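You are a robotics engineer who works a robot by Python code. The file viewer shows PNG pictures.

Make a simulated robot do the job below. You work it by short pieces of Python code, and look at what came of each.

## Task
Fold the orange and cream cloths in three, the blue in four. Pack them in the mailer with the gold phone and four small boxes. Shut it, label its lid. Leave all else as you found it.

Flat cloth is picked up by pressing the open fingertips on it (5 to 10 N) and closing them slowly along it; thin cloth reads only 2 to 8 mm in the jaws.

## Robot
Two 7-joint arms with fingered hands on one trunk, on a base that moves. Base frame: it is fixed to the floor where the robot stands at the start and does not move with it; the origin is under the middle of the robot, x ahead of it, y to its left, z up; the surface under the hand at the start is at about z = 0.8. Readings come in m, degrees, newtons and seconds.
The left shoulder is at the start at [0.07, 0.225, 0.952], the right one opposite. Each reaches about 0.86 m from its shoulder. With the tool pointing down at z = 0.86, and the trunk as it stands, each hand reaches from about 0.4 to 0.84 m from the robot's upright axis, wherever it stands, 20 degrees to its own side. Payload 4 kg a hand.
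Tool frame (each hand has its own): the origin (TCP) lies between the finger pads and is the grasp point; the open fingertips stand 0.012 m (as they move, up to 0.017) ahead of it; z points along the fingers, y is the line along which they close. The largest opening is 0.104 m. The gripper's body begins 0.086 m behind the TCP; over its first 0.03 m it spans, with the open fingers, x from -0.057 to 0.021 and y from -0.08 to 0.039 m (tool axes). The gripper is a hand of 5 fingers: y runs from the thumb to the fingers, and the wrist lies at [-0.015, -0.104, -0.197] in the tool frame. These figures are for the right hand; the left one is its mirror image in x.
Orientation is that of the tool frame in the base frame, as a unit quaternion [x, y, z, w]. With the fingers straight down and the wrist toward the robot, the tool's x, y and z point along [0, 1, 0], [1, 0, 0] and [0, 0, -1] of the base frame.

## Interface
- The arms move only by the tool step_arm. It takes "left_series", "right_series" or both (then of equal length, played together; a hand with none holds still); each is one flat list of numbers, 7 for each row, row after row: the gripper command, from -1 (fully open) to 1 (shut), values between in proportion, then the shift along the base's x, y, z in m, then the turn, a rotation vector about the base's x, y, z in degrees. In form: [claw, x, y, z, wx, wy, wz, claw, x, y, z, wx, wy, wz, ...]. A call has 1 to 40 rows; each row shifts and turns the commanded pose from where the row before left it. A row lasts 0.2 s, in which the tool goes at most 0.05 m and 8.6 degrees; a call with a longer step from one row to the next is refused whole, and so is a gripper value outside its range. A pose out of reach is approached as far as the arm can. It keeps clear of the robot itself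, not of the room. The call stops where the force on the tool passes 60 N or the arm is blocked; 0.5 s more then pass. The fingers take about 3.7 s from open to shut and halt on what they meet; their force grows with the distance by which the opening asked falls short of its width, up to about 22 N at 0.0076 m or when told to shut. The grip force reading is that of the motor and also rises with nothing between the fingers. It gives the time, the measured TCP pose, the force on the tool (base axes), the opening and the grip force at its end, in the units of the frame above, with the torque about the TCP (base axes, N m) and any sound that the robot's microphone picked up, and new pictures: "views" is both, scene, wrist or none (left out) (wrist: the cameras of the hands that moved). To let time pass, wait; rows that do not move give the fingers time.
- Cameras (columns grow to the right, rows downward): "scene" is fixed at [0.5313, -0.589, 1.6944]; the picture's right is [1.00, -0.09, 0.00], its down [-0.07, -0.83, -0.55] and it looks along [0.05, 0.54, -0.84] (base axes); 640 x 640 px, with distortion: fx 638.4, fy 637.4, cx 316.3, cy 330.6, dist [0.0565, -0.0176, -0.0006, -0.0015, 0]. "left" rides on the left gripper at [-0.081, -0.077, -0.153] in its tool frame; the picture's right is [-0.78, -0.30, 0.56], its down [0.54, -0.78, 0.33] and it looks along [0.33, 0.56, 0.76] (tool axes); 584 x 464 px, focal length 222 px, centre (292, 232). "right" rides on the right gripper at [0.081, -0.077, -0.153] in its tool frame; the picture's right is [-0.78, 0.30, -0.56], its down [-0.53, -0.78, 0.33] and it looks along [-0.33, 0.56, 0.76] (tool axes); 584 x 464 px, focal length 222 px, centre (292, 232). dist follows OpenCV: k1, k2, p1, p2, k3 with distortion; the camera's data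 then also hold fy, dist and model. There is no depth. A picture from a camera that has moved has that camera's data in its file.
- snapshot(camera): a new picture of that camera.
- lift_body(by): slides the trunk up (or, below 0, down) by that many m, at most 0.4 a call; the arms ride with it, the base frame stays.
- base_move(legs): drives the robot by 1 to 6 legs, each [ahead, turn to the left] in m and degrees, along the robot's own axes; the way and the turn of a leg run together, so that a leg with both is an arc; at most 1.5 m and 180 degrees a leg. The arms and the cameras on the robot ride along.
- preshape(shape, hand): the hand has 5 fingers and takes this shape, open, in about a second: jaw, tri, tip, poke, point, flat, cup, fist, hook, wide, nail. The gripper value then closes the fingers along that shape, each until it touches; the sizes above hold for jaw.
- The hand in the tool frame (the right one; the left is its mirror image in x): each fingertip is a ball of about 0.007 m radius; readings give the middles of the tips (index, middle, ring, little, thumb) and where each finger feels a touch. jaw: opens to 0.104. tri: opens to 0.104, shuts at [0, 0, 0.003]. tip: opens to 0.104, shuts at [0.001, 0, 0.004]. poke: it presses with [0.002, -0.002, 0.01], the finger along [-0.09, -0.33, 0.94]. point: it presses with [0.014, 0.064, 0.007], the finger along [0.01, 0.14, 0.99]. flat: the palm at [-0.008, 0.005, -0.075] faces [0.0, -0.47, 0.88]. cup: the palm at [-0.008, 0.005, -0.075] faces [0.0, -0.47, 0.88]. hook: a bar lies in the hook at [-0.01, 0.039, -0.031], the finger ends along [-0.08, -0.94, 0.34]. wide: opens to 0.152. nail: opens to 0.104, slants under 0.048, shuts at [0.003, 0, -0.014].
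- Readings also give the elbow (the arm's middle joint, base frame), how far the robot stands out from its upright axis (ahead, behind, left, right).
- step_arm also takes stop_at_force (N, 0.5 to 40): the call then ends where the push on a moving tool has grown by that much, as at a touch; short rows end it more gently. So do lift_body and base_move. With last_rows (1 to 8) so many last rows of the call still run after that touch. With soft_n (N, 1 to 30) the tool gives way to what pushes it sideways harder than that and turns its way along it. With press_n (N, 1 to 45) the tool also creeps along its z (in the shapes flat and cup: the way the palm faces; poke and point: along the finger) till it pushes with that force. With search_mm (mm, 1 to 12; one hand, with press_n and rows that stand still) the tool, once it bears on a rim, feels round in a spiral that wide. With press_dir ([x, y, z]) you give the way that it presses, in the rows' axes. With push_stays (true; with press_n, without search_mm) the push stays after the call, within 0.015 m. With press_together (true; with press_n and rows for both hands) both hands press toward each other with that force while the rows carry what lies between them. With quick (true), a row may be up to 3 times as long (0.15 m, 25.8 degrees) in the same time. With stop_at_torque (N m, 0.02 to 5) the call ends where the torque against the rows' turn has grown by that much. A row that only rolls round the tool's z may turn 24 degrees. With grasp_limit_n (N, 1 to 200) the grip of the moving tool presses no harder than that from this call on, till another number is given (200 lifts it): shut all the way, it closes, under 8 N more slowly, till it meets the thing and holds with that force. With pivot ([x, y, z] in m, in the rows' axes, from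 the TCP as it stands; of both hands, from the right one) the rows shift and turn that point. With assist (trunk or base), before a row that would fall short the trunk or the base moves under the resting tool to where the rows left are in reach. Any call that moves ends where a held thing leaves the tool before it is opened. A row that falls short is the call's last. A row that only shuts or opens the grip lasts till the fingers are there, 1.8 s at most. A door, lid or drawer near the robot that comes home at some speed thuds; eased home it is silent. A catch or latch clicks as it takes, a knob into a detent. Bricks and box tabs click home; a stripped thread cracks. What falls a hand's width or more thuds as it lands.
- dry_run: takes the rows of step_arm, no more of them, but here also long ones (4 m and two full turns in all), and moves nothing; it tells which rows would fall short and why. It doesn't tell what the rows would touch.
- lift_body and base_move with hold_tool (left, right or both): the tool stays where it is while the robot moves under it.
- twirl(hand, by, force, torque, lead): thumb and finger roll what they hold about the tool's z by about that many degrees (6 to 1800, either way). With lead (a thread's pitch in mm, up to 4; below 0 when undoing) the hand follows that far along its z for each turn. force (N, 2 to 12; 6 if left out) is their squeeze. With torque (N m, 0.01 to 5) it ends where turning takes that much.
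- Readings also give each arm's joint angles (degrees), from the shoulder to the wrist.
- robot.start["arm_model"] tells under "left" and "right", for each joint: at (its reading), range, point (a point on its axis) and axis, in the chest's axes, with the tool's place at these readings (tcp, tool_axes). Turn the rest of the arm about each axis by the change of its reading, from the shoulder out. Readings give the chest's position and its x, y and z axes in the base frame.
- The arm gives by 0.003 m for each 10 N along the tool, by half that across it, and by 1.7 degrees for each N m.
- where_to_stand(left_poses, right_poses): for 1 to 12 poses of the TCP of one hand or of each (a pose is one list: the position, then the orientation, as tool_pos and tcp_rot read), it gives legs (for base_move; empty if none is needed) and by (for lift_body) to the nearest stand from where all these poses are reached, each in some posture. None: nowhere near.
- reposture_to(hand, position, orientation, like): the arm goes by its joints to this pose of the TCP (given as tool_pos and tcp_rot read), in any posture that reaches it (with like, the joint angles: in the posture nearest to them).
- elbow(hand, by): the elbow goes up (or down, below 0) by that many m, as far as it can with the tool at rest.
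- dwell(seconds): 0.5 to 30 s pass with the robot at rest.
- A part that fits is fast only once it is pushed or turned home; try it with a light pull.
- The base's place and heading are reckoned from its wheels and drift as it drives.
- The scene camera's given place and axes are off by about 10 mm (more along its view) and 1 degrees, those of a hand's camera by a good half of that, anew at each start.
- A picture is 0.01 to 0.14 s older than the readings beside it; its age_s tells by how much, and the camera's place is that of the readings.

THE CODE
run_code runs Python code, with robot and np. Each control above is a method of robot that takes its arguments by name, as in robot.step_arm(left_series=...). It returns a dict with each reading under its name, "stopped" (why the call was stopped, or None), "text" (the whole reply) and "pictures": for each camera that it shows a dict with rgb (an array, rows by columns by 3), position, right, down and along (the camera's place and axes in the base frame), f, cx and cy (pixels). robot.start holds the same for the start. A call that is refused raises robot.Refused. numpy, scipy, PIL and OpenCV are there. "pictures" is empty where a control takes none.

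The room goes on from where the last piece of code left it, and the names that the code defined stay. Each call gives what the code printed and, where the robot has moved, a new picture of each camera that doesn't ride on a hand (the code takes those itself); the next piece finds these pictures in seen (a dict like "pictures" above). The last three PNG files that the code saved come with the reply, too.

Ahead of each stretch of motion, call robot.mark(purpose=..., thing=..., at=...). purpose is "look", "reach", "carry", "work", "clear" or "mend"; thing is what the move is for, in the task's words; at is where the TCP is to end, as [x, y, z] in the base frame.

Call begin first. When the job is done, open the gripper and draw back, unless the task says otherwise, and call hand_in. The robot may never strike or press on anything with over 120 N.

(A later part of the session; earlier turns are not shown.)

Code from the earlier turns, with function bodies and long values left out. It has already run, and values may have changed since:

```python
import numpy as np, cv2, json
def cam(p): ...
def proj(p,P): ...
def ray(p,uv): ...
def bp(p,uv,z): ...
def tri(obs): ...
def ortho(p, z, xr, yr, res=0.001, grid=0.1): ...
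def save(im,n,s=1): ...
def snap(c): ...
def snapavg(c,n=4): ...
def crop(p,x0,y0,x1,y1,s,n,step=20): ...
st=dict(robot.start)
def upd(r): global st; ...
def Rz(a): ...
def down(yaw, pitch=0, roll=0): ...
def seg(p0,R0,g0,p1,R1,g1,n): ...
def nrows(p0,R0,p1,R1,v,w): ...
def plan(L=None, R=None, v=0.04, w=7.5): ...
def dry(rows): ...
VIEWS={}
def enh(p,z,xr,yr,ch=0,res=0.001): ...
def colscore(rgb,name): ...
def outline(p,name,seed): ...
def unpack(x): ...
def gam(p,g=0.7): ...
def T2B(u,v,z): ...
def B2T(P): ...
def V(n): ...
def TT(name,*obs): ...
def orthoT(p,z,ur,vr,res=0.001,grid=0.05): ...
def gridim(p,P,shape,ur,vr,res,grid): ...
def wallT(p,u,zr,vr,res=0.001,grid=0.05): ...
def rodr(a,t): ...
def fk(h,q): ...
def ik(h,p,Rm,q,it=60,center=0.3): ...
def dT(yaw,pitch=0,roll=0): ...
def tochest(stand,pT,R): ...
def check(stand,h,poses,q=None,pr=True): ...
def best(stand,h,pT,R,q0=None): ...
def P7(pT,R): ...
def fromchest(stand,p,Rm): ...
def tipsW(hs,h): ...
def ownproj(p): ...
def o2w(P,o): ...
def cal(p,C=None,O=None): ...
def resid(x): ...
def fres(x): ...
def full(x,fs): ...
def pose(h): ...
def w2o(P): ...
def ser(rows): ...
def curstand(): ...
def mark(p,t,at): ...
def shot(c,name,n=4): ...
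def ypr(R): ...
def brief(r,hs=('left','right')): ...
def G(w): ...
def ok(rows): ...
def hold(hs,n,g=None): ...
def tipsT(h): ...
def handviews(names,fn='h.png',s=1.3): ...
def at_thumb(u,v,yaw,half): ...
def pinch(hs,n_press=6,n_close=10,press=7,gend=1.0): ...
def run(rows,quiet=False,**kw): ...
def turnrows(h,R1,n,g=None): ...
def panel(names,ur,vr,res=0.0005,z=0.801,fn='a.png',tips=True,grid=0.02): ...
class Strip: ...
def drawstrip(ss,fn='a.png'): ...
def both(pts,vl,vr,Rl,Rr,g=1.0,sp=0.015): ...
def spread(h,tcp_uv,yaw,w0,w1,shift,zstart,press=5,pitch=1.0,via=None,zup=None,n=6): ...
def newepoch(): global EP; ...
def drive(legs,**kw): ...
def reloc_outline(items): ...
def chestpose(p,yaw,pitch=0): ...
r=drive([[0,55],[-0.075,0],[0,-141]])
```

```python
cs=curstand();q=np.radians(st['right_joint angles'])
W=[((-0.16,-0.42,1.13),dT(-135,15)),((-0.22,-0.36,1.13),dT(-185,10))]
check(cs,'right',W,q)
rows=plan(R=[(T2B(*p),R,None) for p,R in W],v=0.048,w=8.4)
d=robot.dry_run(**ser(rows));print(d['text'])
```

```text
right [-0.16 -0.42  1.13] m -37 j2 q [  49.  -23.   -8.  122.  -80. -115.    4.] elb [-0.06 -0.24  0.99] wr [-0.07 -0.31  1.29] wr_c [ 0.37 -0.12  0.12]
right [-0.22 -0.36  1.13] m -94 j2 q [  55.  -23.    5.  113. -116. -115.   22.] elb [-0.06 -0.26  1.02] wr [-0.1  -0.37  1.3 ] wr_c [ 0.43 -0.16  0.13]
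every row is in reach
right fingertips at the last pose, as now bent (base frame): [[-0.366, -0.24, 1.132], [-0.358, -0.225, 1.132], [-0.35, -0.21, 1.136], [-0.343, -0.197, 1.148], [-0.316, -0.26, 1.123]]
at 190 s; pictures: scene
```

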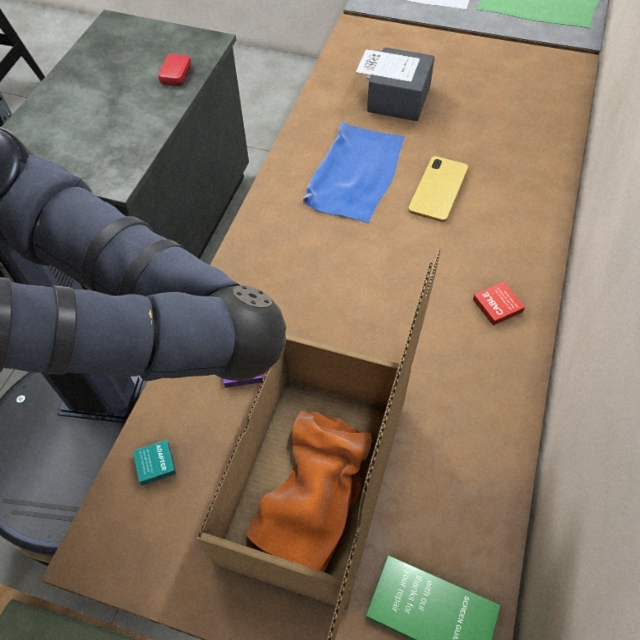

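```python
q=np.radians(st['left_joint angles'])
W=[((0.17,-0.42,1.30),dT(-170,25))]
check(cs,'left',W,q)
rows=plan(L=[(T2B(*p),R,None) for p,R in W],v=0.048,w=8.4)
if ok(rows):
    mark('look','cream cloth',T2B(*W[-1][0]));run(rows)
    shot('left','L24',10);save(gam(VIEWS['L24'],0.8)['rgb'],'a.png',2.3)
```

```text
left [ 0.17 -0.42  1.3 ] m 25 j6 q [ 96.  30. -46.  68. 123. -90. -37.] elb [ 0.41 -0.19  1.22] wr [ 0.35 -0.4   1.43] wr_c [0.56 0.27 0.26]
t 193.0 stopped: None
  left uvz [ 0.169  -0.4198  1.3001] ypr [-170.1   25.     0.2] F [-0.8  1.   1. ] w 0.0792 gf 0.1 J [ 91  23 -31  68 111 -98 -33] elb [ 0.39 -0.21  1.19]
  | stops so far: 1
at 193 s; pictures: scene, a.png
```

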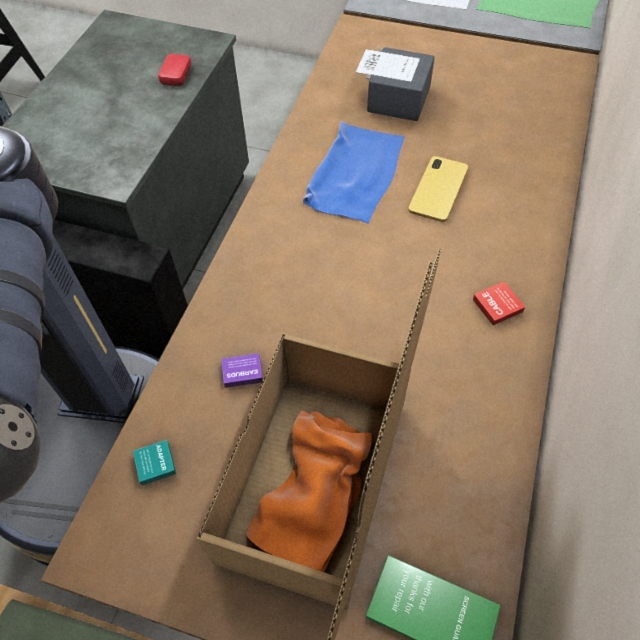

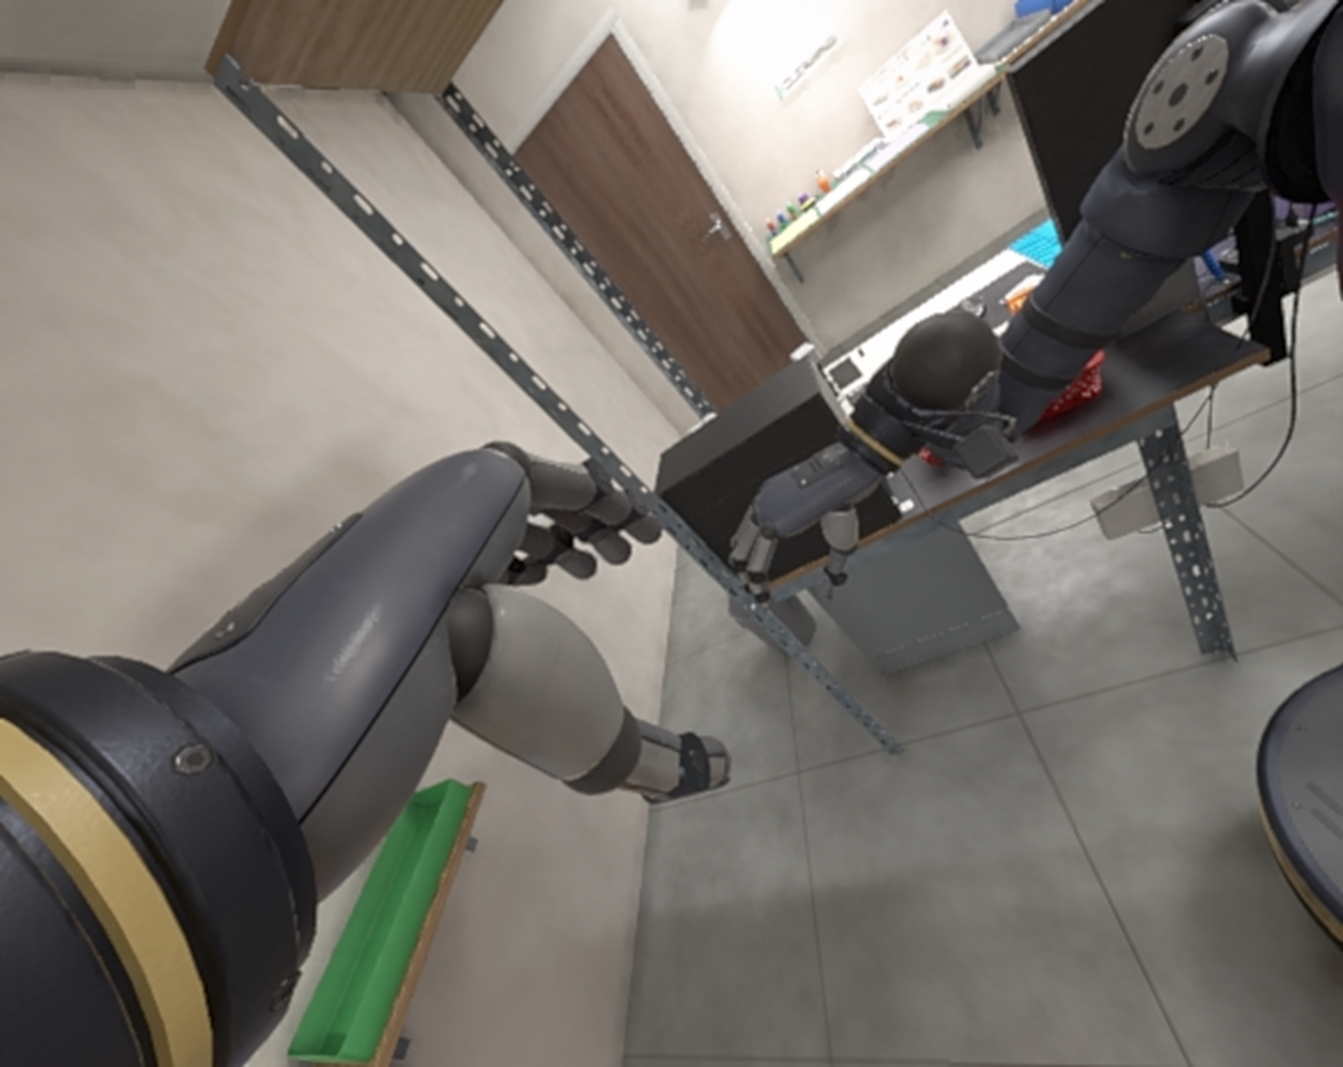

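```python
shot('left','L24',24)
crop(gam(VIEWS['L24'],1.6),320,0,480,130,8,'a.png',10)
crop(gam(VIEWS['L24'],0.9),330,60,584,250,5,'b.png')
print(B2T(bp(V('L24'),[(390,326),(530,286)],0)))
print(B2T(bp(V('L24'),[(340,106),(440,40),(353,97)],0.85)))
```

```text
[[-0.4475 -0.7541  0.    ]
 [-0.4827 -0.0397  0.    ]]
[[-2.4314 -0.4598  0.85  ]
 [-2.0286  0.3795  0.85  ]
 [-2.3766 -0.3111  0.85  ]]
at 193 s; pictures: a.png, b.png
```

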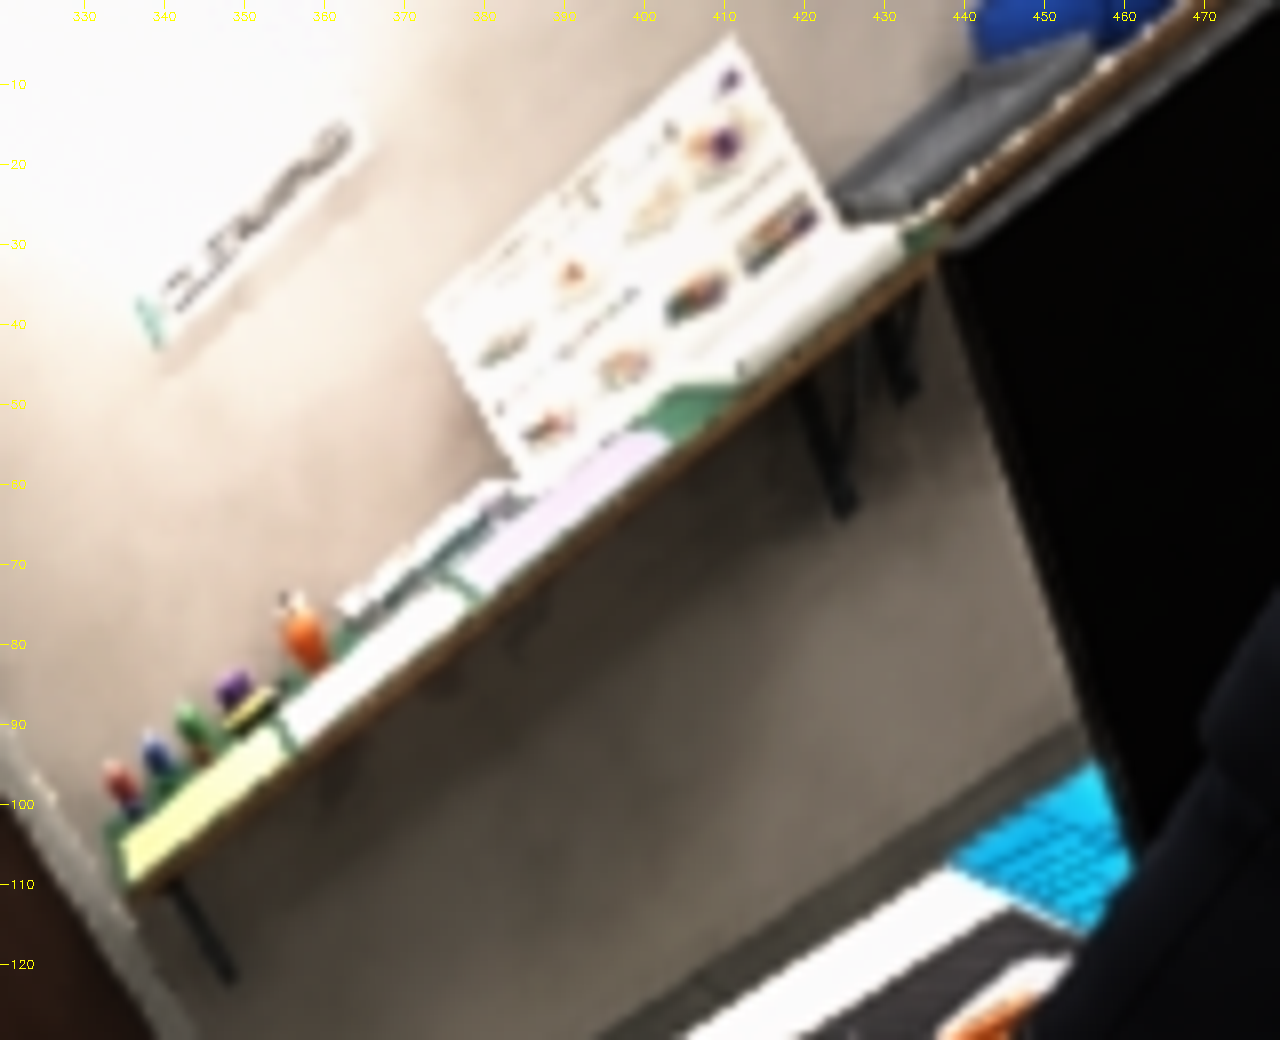

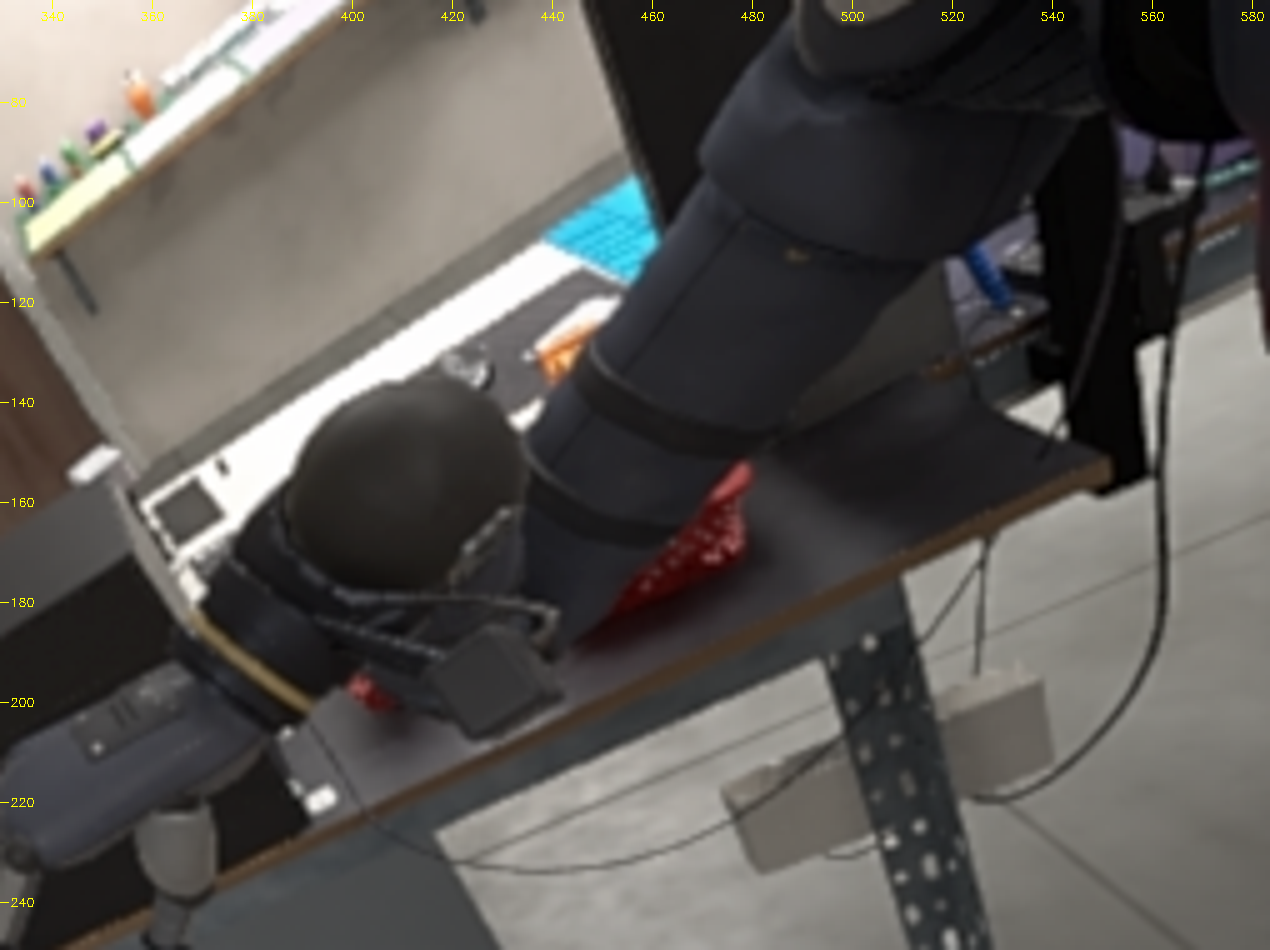

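```python
for nm,P in(('R11',(0.44,1.31,0.81)),('R12',(0.44,1.31,0.81)),('L2',(0.44,1.31,0.81)),('L23',None)):
    if P is None: continue
    p=V(nm);a=proj(p,[T2B(*P),T2B(0.47,0.825,0.873)]).round().astype(int)
    print(nm,[p['rgb'][y,x].tolist() for x,y in a if 0<=x<584 and 0<=y<464])
mark('reach','cream cloth',T2B(0.58,-0.93,0.95))
r=drive([[0.46,0]])
cs=curstand();q=np.radians(st['left_joint angles'])
W=[((0.40,-0.88,1.15),dT(-90,10)),((0.60,-0.90,0.98),dT(-45,0))]
check(cs,'left',W,q)
rows=plan(L=[(T2B(*p),R,G(0.09)) for p,R in W],v=0.048,w=8.4)
if not r['stopped'] and ok(rows):
    run(rows);shot('left','L25',10);save(gam(VIEWS['L25'],0.9)['rgb'],'a.png',2.3)
```

```text
R11 []
R12 []
L2 [[255, 255, 254], [254, 254, 252]]
t 195.5 stopped: None
  | stops so far: 1
stand [  0.063  -0.356 -78.039   1.174]
left [ 0.4  -0.88  1.15] m 33 j6 q [ 88.  53. -59. 107.  67. -82.  38.] elb [ 0.59 -0.53  1.18] wr [ 0.42 -0.74  1.33] wr_c [0.45 0.26 0.15]
left [ 0.6  -0.9   0.98] m 36 j6 q [ 78.  57. -72.  85.  51. -79.  61.] elb [ 0.6  -0.51  1.14] wr [ 0.54 -0.82  1.18] wr_c [0.55 0.37 0.  ]
t 200.1 stopped: None
  left uvz [ 0.6001 -0.8959  0.9817] ypr [-45.1   0.2   0.2] F [ 0.1 -0.3 -0.9] w 0.0883 gf 0.1 J [ 66  53 -52  86  43 -85  55] elb [ 0.59 -0.52  1.1 ]
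  | stops so far: 1
at 200 s; pictures: scene, a.png
```

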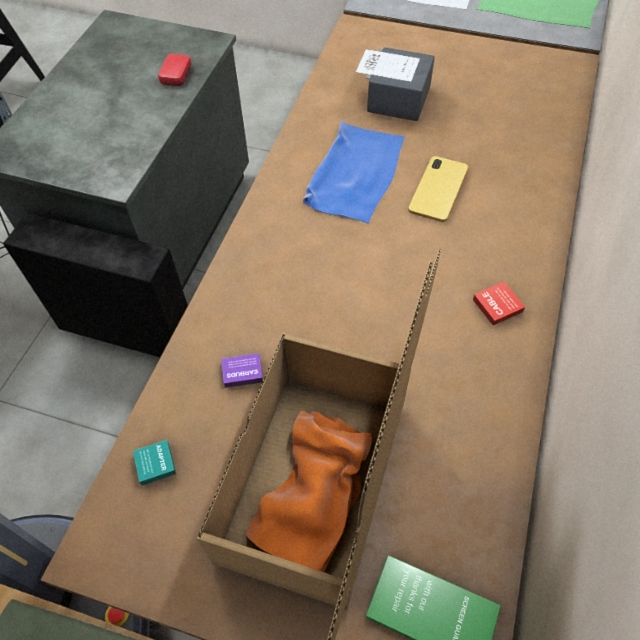

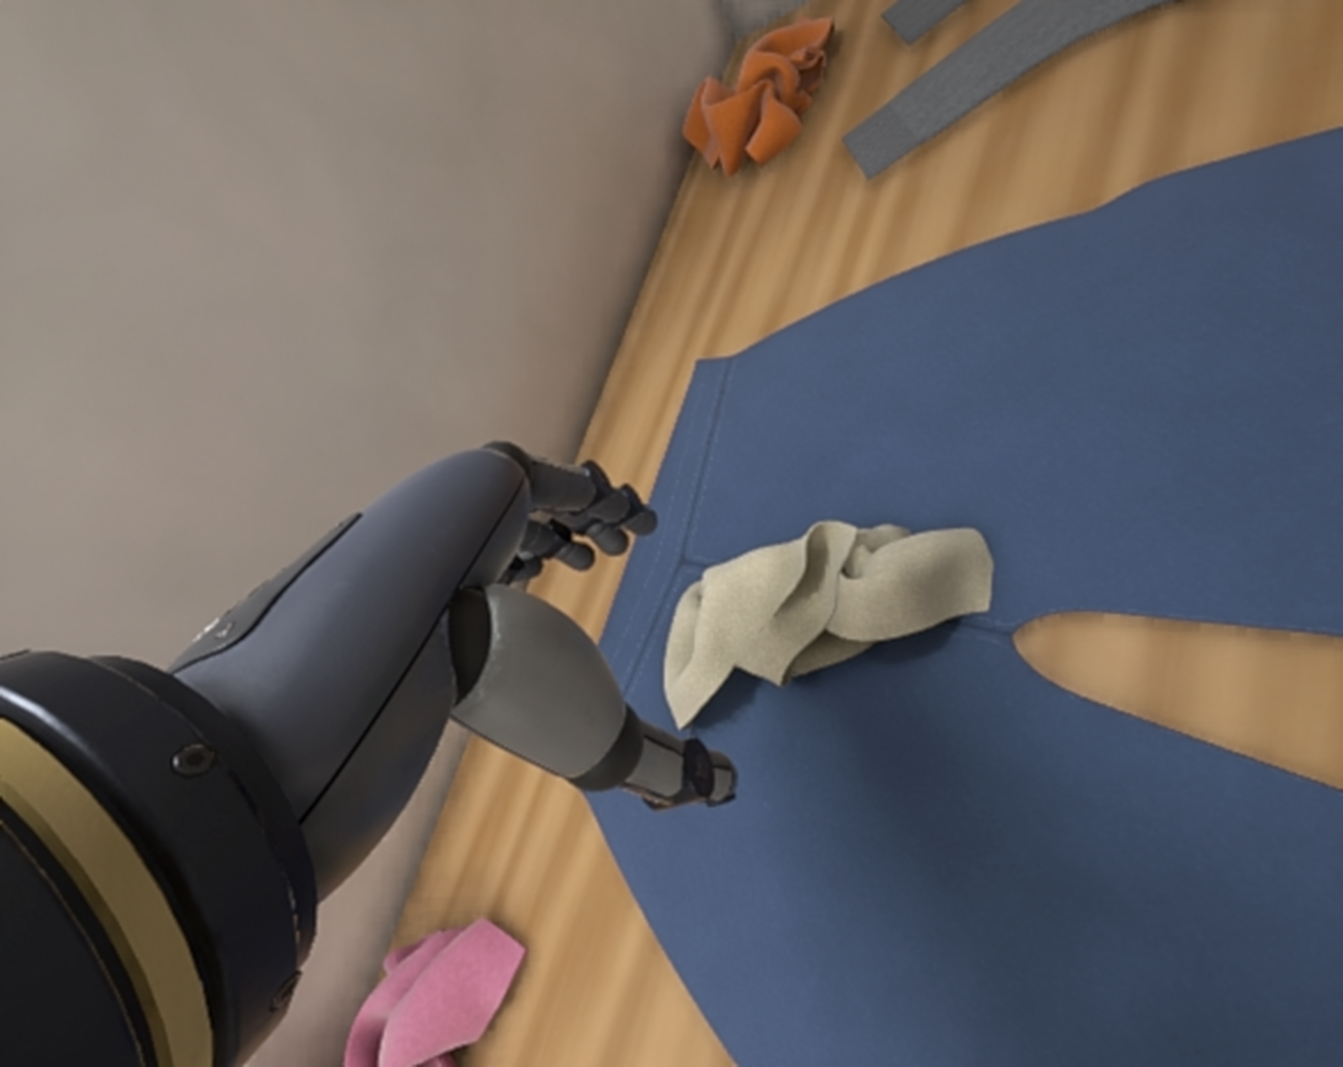

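```python
shot('left','L25',24)
crop(gam(VIEWS['L25'],0.9),275,210,445,330,8,'a.png',10)
for nm in('R11','R12','R13','R10','L0','L1','L2'):
    p=V(nm);a=proj(p,[T2B(0.44,1.31,0.81),T2B(0.46,0.83,0.873),T2B(0.5,1.65,0.81)]).round().astype(int)
    print(nm,a.tolist(),[p['rgb'][y,x].tolist() for x,y in a if 0<=x<584 and 0<=y<464])
```

```text
R11 [[350, -23], [349, -27], [367, -18]] []
R12 [[351, -24], [353, -29], [367, -18]] []
R13 [[351, -24], [353, -29], [367, -18]] []
R10 [[332, 40], [321, 76], [355, 31]] [[236, 244, 245], [237, 245, 247], [62, 56, 51]]
L0 [[142, 246], [217, 197], [110, 245]] [[107, 107, 116], [135, 127, 127], [218, 191, 174]]
L1 [[197, 261], [277, 230], [160, 257]] [[44, 42, 42], [254, 254, 254], [109, 109, 117]]
L2 [[313, 181], [418, 219], [285, 154]] [[255, 255, 254], [255, 255, 255], [195, 163, 141]]
at 200 s; pictures: a.png
```

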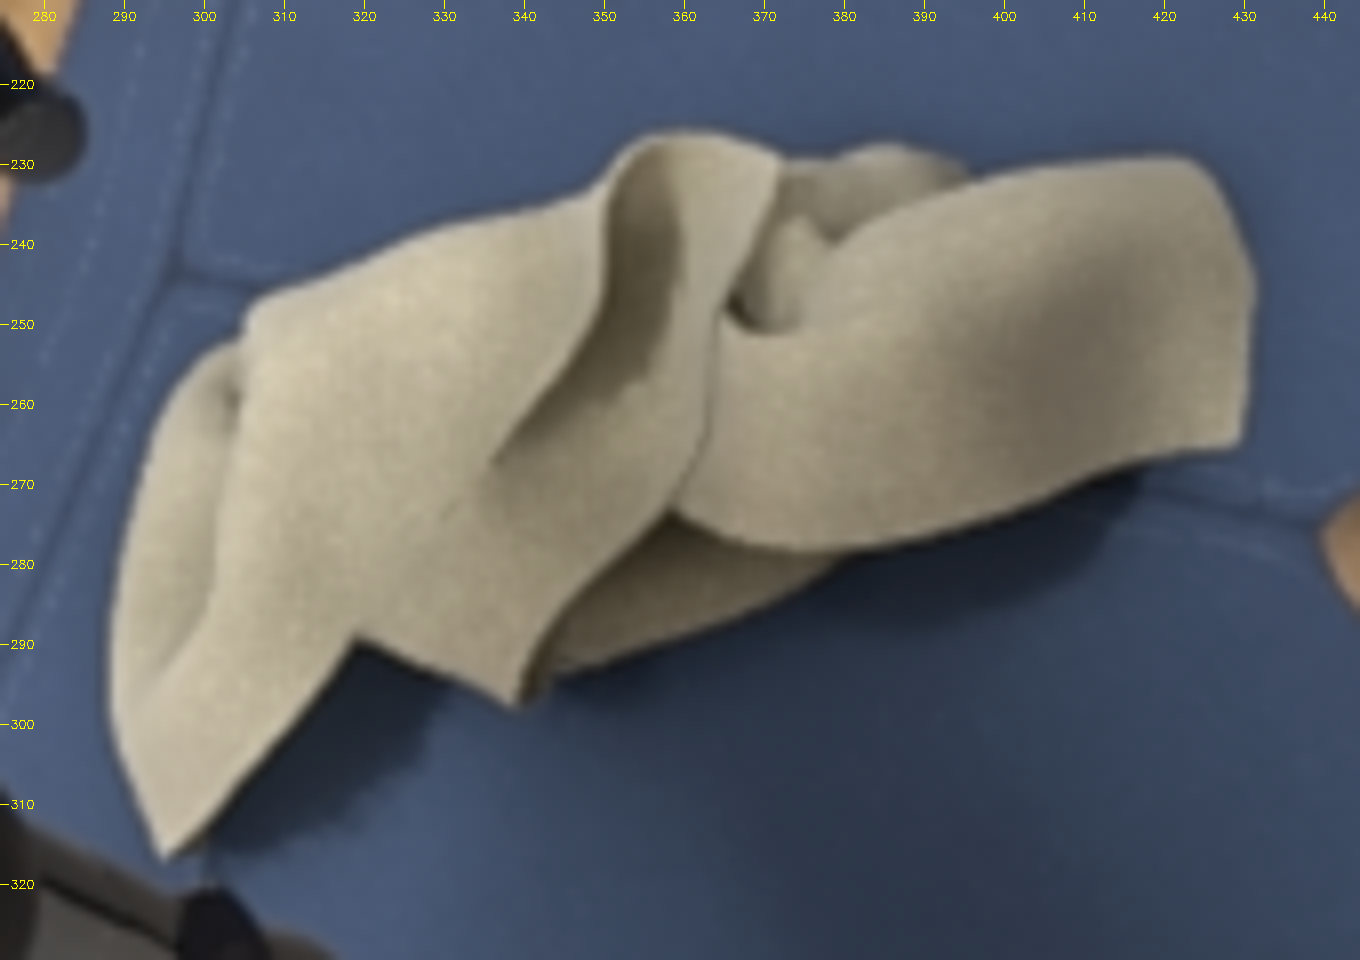

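```python
TT('corner',('L25',(295,316.5)),('L23',(252,191.5)))
TT('notch',('L25',(319,289)),('L23',(254,178)))
TT('end b',('L25',(429.5,265)),('L23',(281,151)))
TT('crotch',('L25',(440,276)),('L23',(287.5,148.5)))
TT('waist corner',('L25',(303,157)),('L23',(237,157)))
TT('loop top',('L25',(360,226)),('L23',(259,150)))
save(np.hstack([orthoT(gam(V(n),0.9),0.81,(0.46,0.78),(-1.1,-0.74),0.0005,0.02) for n in('L25','L23')]),'a.png')
```

```text
corner [ 0.6812 -0.8313  0.8136] [0.0002 0.0002]
notch [ 0.6573 -0.8852  0.8213] [0.0052 0.0052]
end b [ 0.5271 -0.9623  0.8076] [0.0079 0.0079]
crotch [ 0.5065 -0.9554  0.8036] [0.0001 0.0001]
waist corner [ 0.8007 -1.1404  0.8029] [0.0005 0.0005]
loop top [ 0.6096 -0.9889  0.8481] [0.0028 0.0028]
at 200 s; pictures: a.png
```

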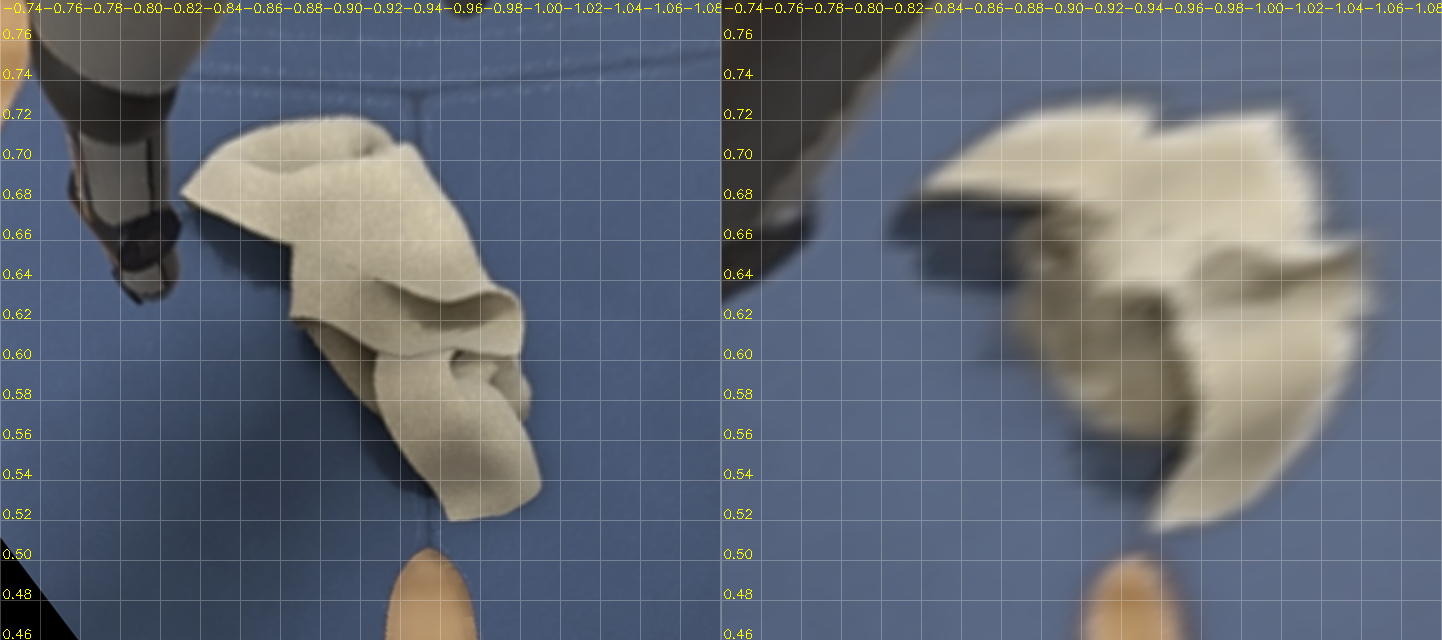

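```python
import inspect,time
print(curstand())
```

```text
(np.float64(0.06322664879903567), np.float64(-0.3537021103092135), np.float64(-78.03937846890429), np.float64(1.1745))
at 200 s; pictures: none, as the robot has not moved
```

```python
print(list(VIEWS.keys())[-12:])
shot('left','c0');shot('scene','s0')
save(VIEWS['c0']['rgb'],'a.png',2)
save(VIEWS['s0']['rgb'],'b.png',1.6)
save(orthoT(V('c0'),0.815,(0.35,0.9),(-1.2,-0.6),0.0006),'c.png',1)
print(B2T(pose('left')[0]),tipsT('left'))
```

```text
['L19', 'R19', 'L20', 'R20', 'L21', 'R21', 'S21', 'L22', 'L23', 'R23', 'L24', 'L25']
[ 0.6001 -0.8959  0.9817] [[ 0.633  -0.9382  0.9771]
 [ 0.6446 -0.9256  0.9785]
 [ 0.6574 -0.913   0.9805]
 [ 0.6672 -0.9027  0.9981]
 [ 0.5629 -0.8582  0.9783]]
at 200 s; pictures: a.png, b.png, c.png
```

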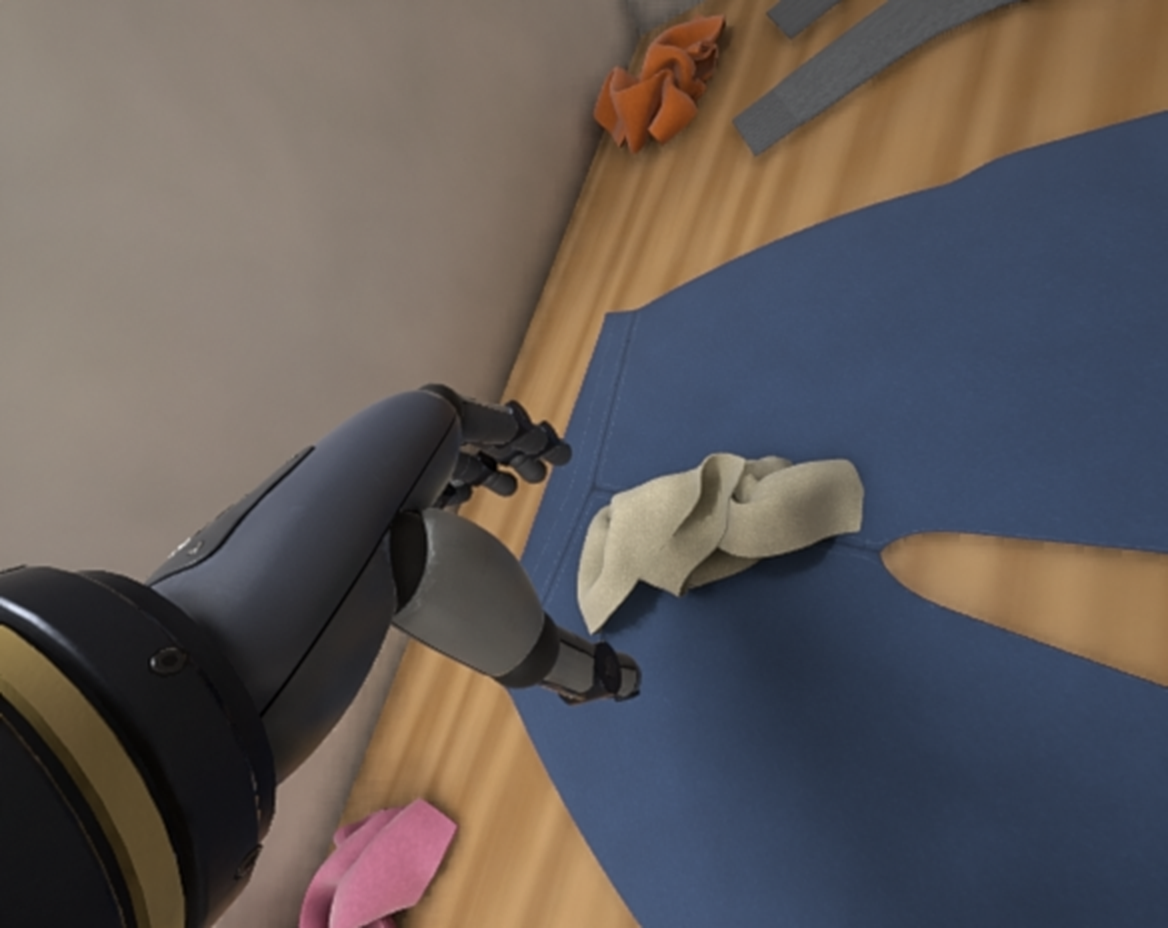

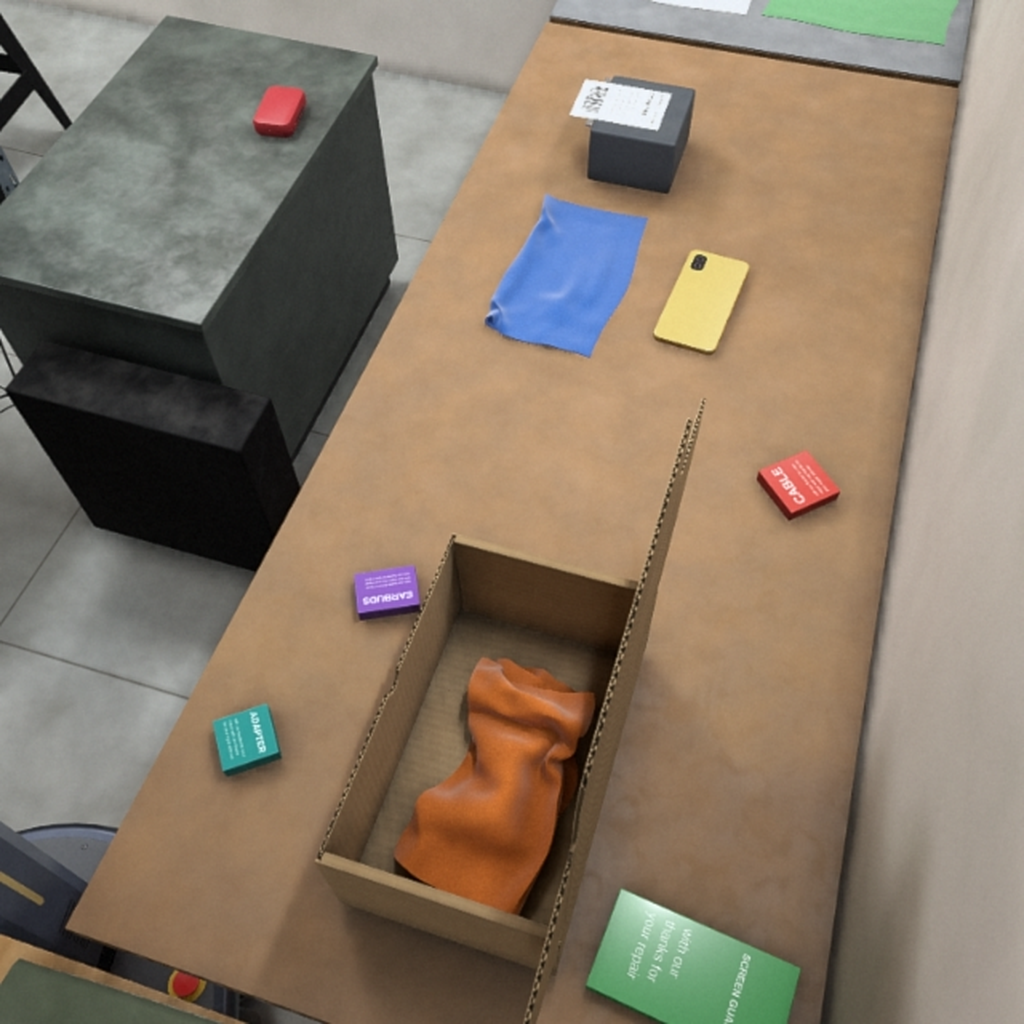

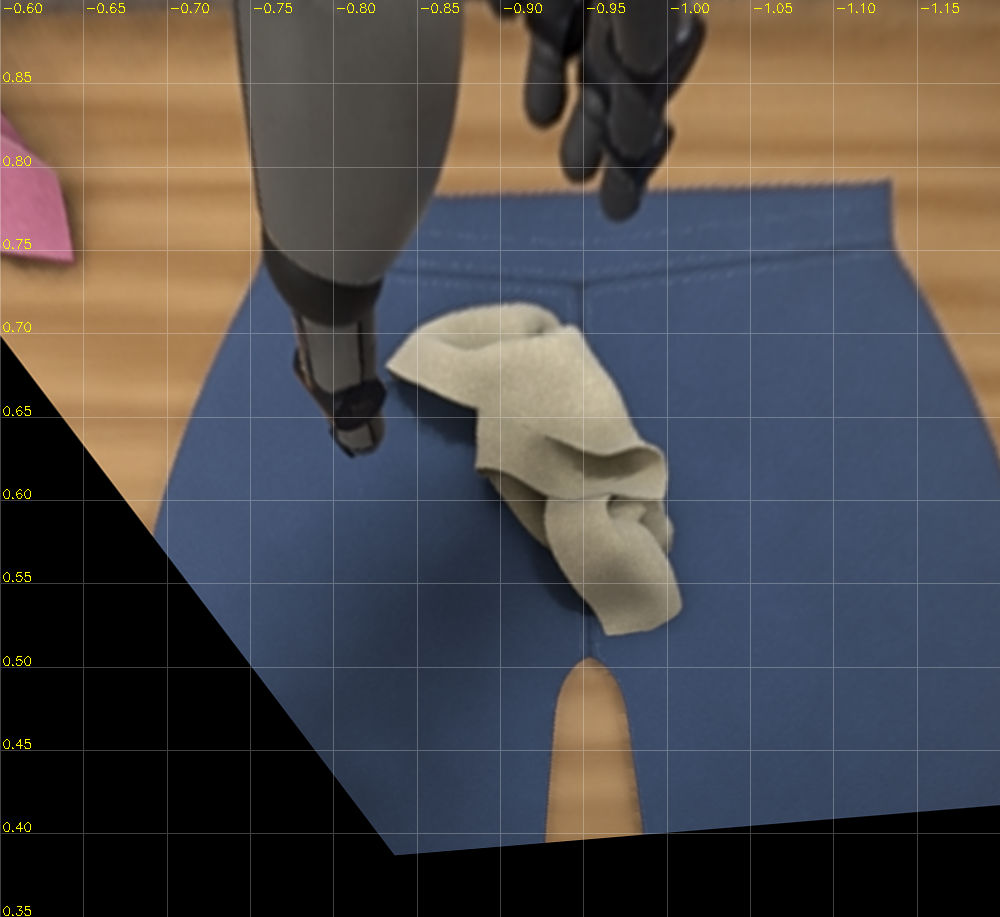

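```python
print(list(VIEWS.keys()))
P0=robot.start['pictures']
save(P0['scene']['rgb'],'a.png',1.8)
save(np.hstack([P0['left']['rgb'],P0['right']['rgb']]),'b.png',1.6)
print(robot.start['text'][:3000])
```

```text
['L0', 'R0', 'S0', 'L1', 'R1', 'S1', 'L2', 'R2', 'S2', 'S3', 'L3', 'R3', 'S4', 'L4', 'R4', 'L5', 'R5', 'L6', 'R6', 'L7', 'R7', 'S7', 'L8', 'R8', 'S8', 'L9', 'R9', 'S9', 'R10', 'L10', 'R11', 'S11', 'R12', 'S12', 'R13', 'S13', 'R14', 'S14', 'R15', 'S15', 'R16', 'L16', 'S16', 'R17', 'L17', 'S17', 'R18', 'S18', 'L19', 'R19', 'L20', 'R20', 'L21', 'R21', 'S21', 'L22', 'L23', 'R23', 'L24', 'L25', 'c0', 's0']
clock: 0.0
left_tool_pos: [0.4486, 0.4159, 0.9749]
left_tcp_rot: [0.707, 0.707, -0.001, 0.001]
left_ft_force: [0.0, 0.0, 0.0]
left_torque: [0.0, 0.0, 0.0]
left_gripper_width: 0.1037
left_grip_force: 0.0
left_shape: jaw
left_fingertips: [[-0.0057, 0.0579, 0.0035], [0.0112, 0.0594, 0.005], [0.0274, 0.06, -0.0004], [0.043, 0.057, -0.0191], [-0.0002, -0.0591, 0.0026]]
left_joint angles: [90.0, 79.7, -46.6, 108.4, 86.3, -98.4, 25.9]
left_elbow: [0.143, 0.547, 0.966]
right_tool_pos: [0.5391, -0.0335, 0.9309]
right_tcp_rot: [0.707, 0.707, 0.0, 0.0]
right_ft_force: [0.0, 0.0, 0.0]
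right_torque: [0.0, 0.0, 0.0]
right_gripper_width: 0.1037
right_grip_force: 0.0
right_shape: jaw
right_fingertips: [[0.0065, 0.0587, 0.0027], [-0.0112, 0.0588, 0.0043], [-0.0278, 0.0596, 0.0], [-0.0429, 0.057, -0.0184], [0.0001, -0.0591, 0.0022]]
right_joint angles: [106.4, 23.7, -78.4, 100.2, -108.1, 96.1, -106.4]
right_elbow: [0.366, -0.34, 1.044]
trunk travel left (down, up): [-0.447, 0.493]
robot x, y, heading: [-0.0021, 0.0021, 0.0]
stands out: [0.62, 0.27, 0.62, 0.4]
chest position: [0.0002, 0.0002, 0.9519]
chest axes: [[1.0, 0.0, -0.0002], [0.0, 1.0, -0.0002], [0.0002, 0.0002, 1.0]]
at 200 s; pictures: a.png, b.png
```

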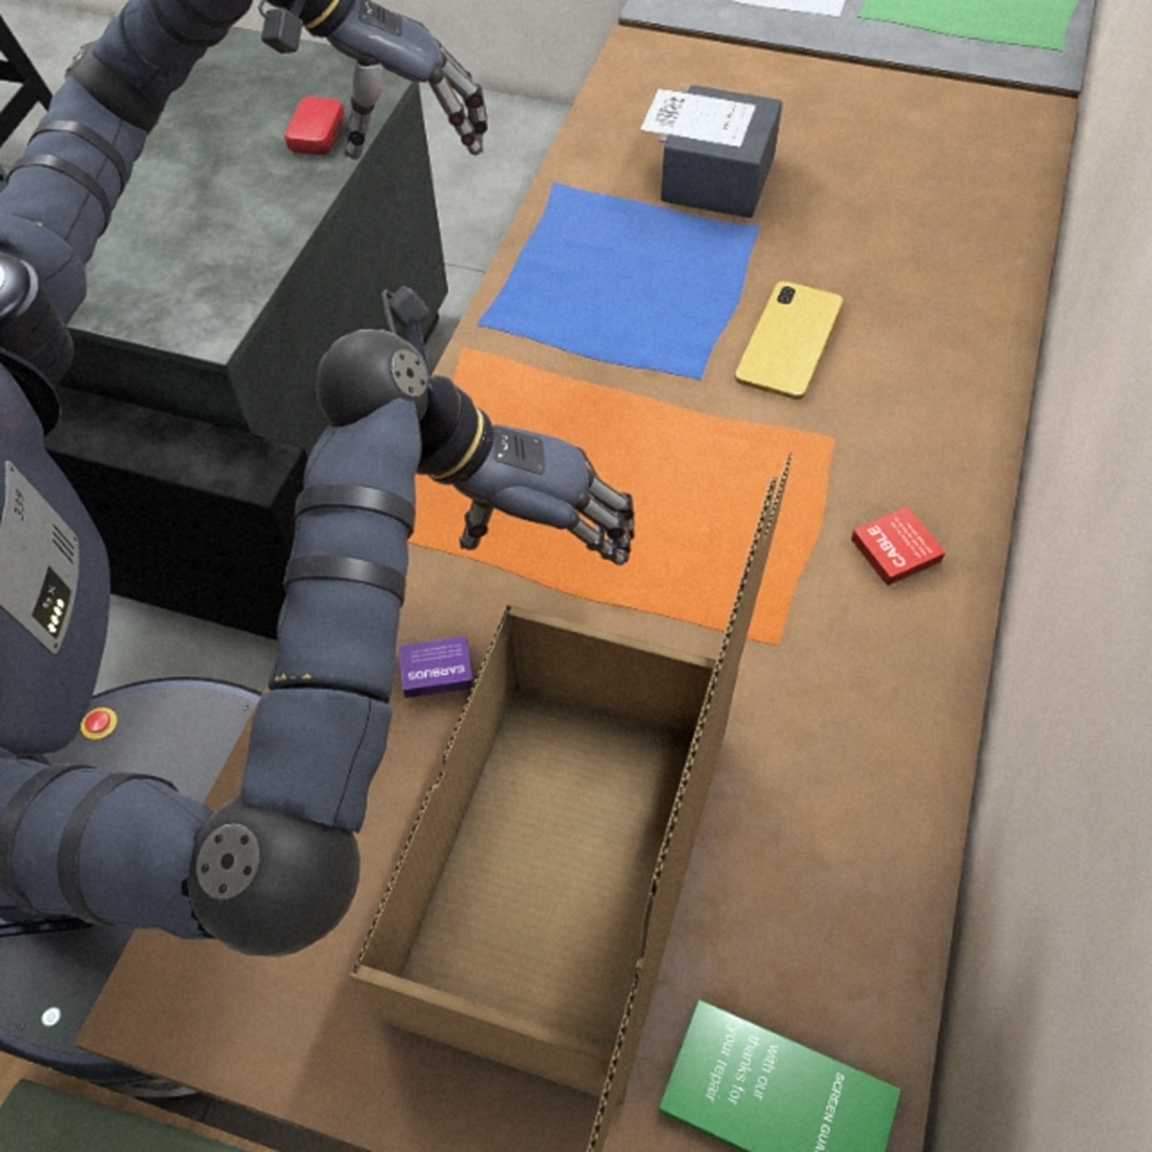

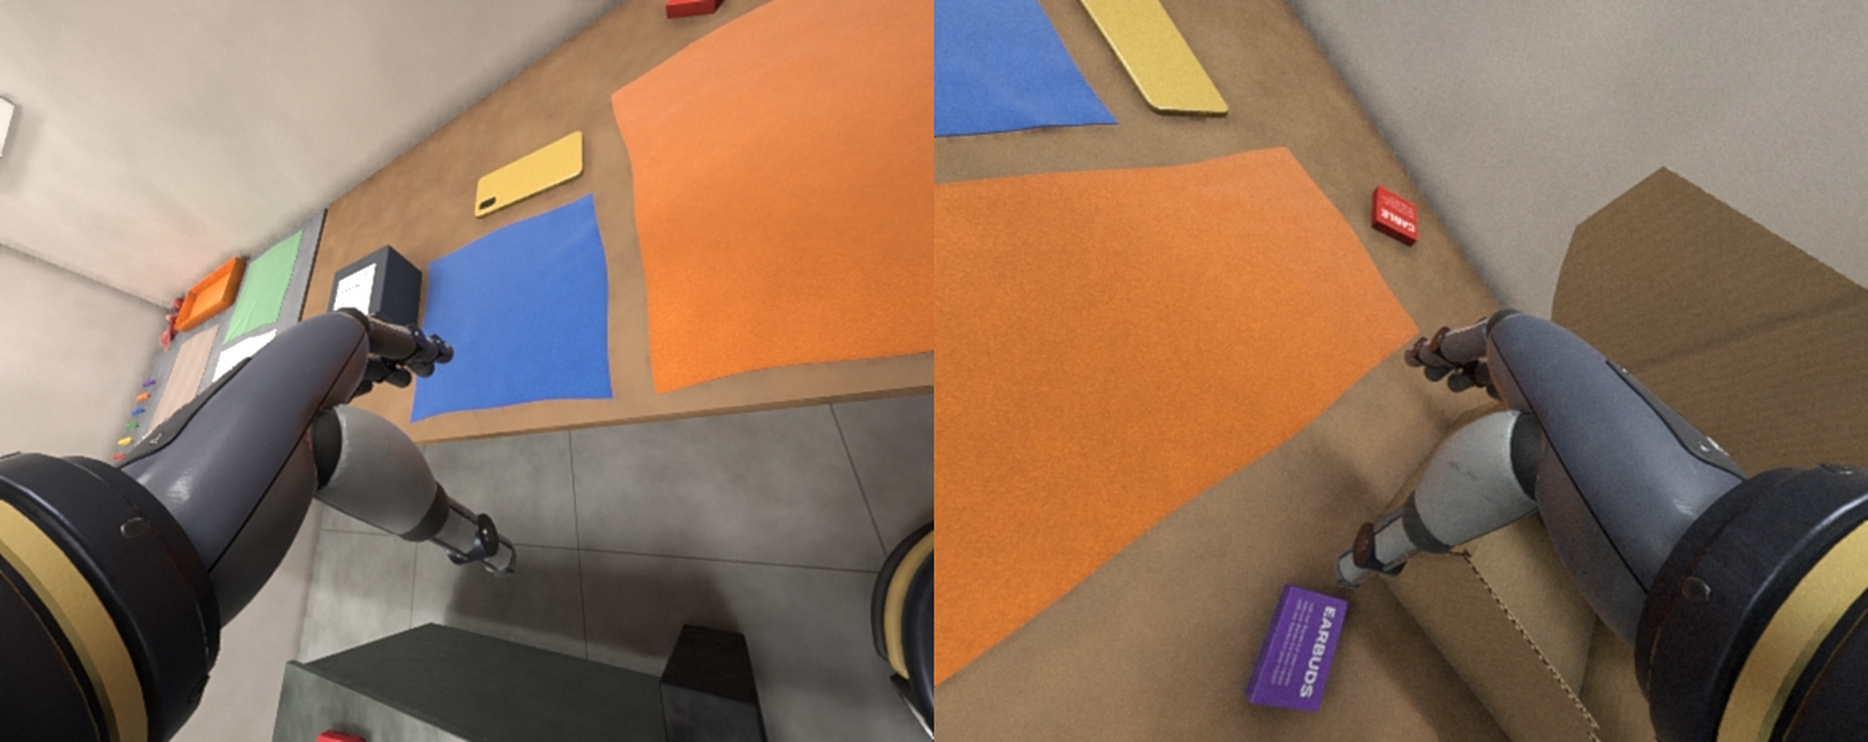

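```python
def sheet(names,fn,cols=4,s=0.8):
    ims=[]
    for n in names:
        im=np.ascontiguousarray(np.clip(VIEWS[n]['rgb'],0,255).astype(np.uint8)).copy()
        cv2.putText(im,n,(10,30),cv2.FONT_HERSHEY_SIMPLEX,1,(255,255,0),2);ims.append(im)
    while len(ims)%cols: ims.append(np.zeros_like(ims[0]))
    save(np.vstack([np.hstack(ims[i:i+cols]) for i in range(0,len(ims),cols)]),fn,s)
Ls=[n for n in VIEWS if n[0]=='L'];Rs=[n for n in VIEWS if n[0]=='R']
sheet(Ls,'a.png',5,0.68);sheet(Rs,'b.png',5,0.68)
crop(VIEWS['L0'],40,120,240,320,6,'c.png')
```

```text
at 200 s; pictures: a.png, b.png, c.png
```

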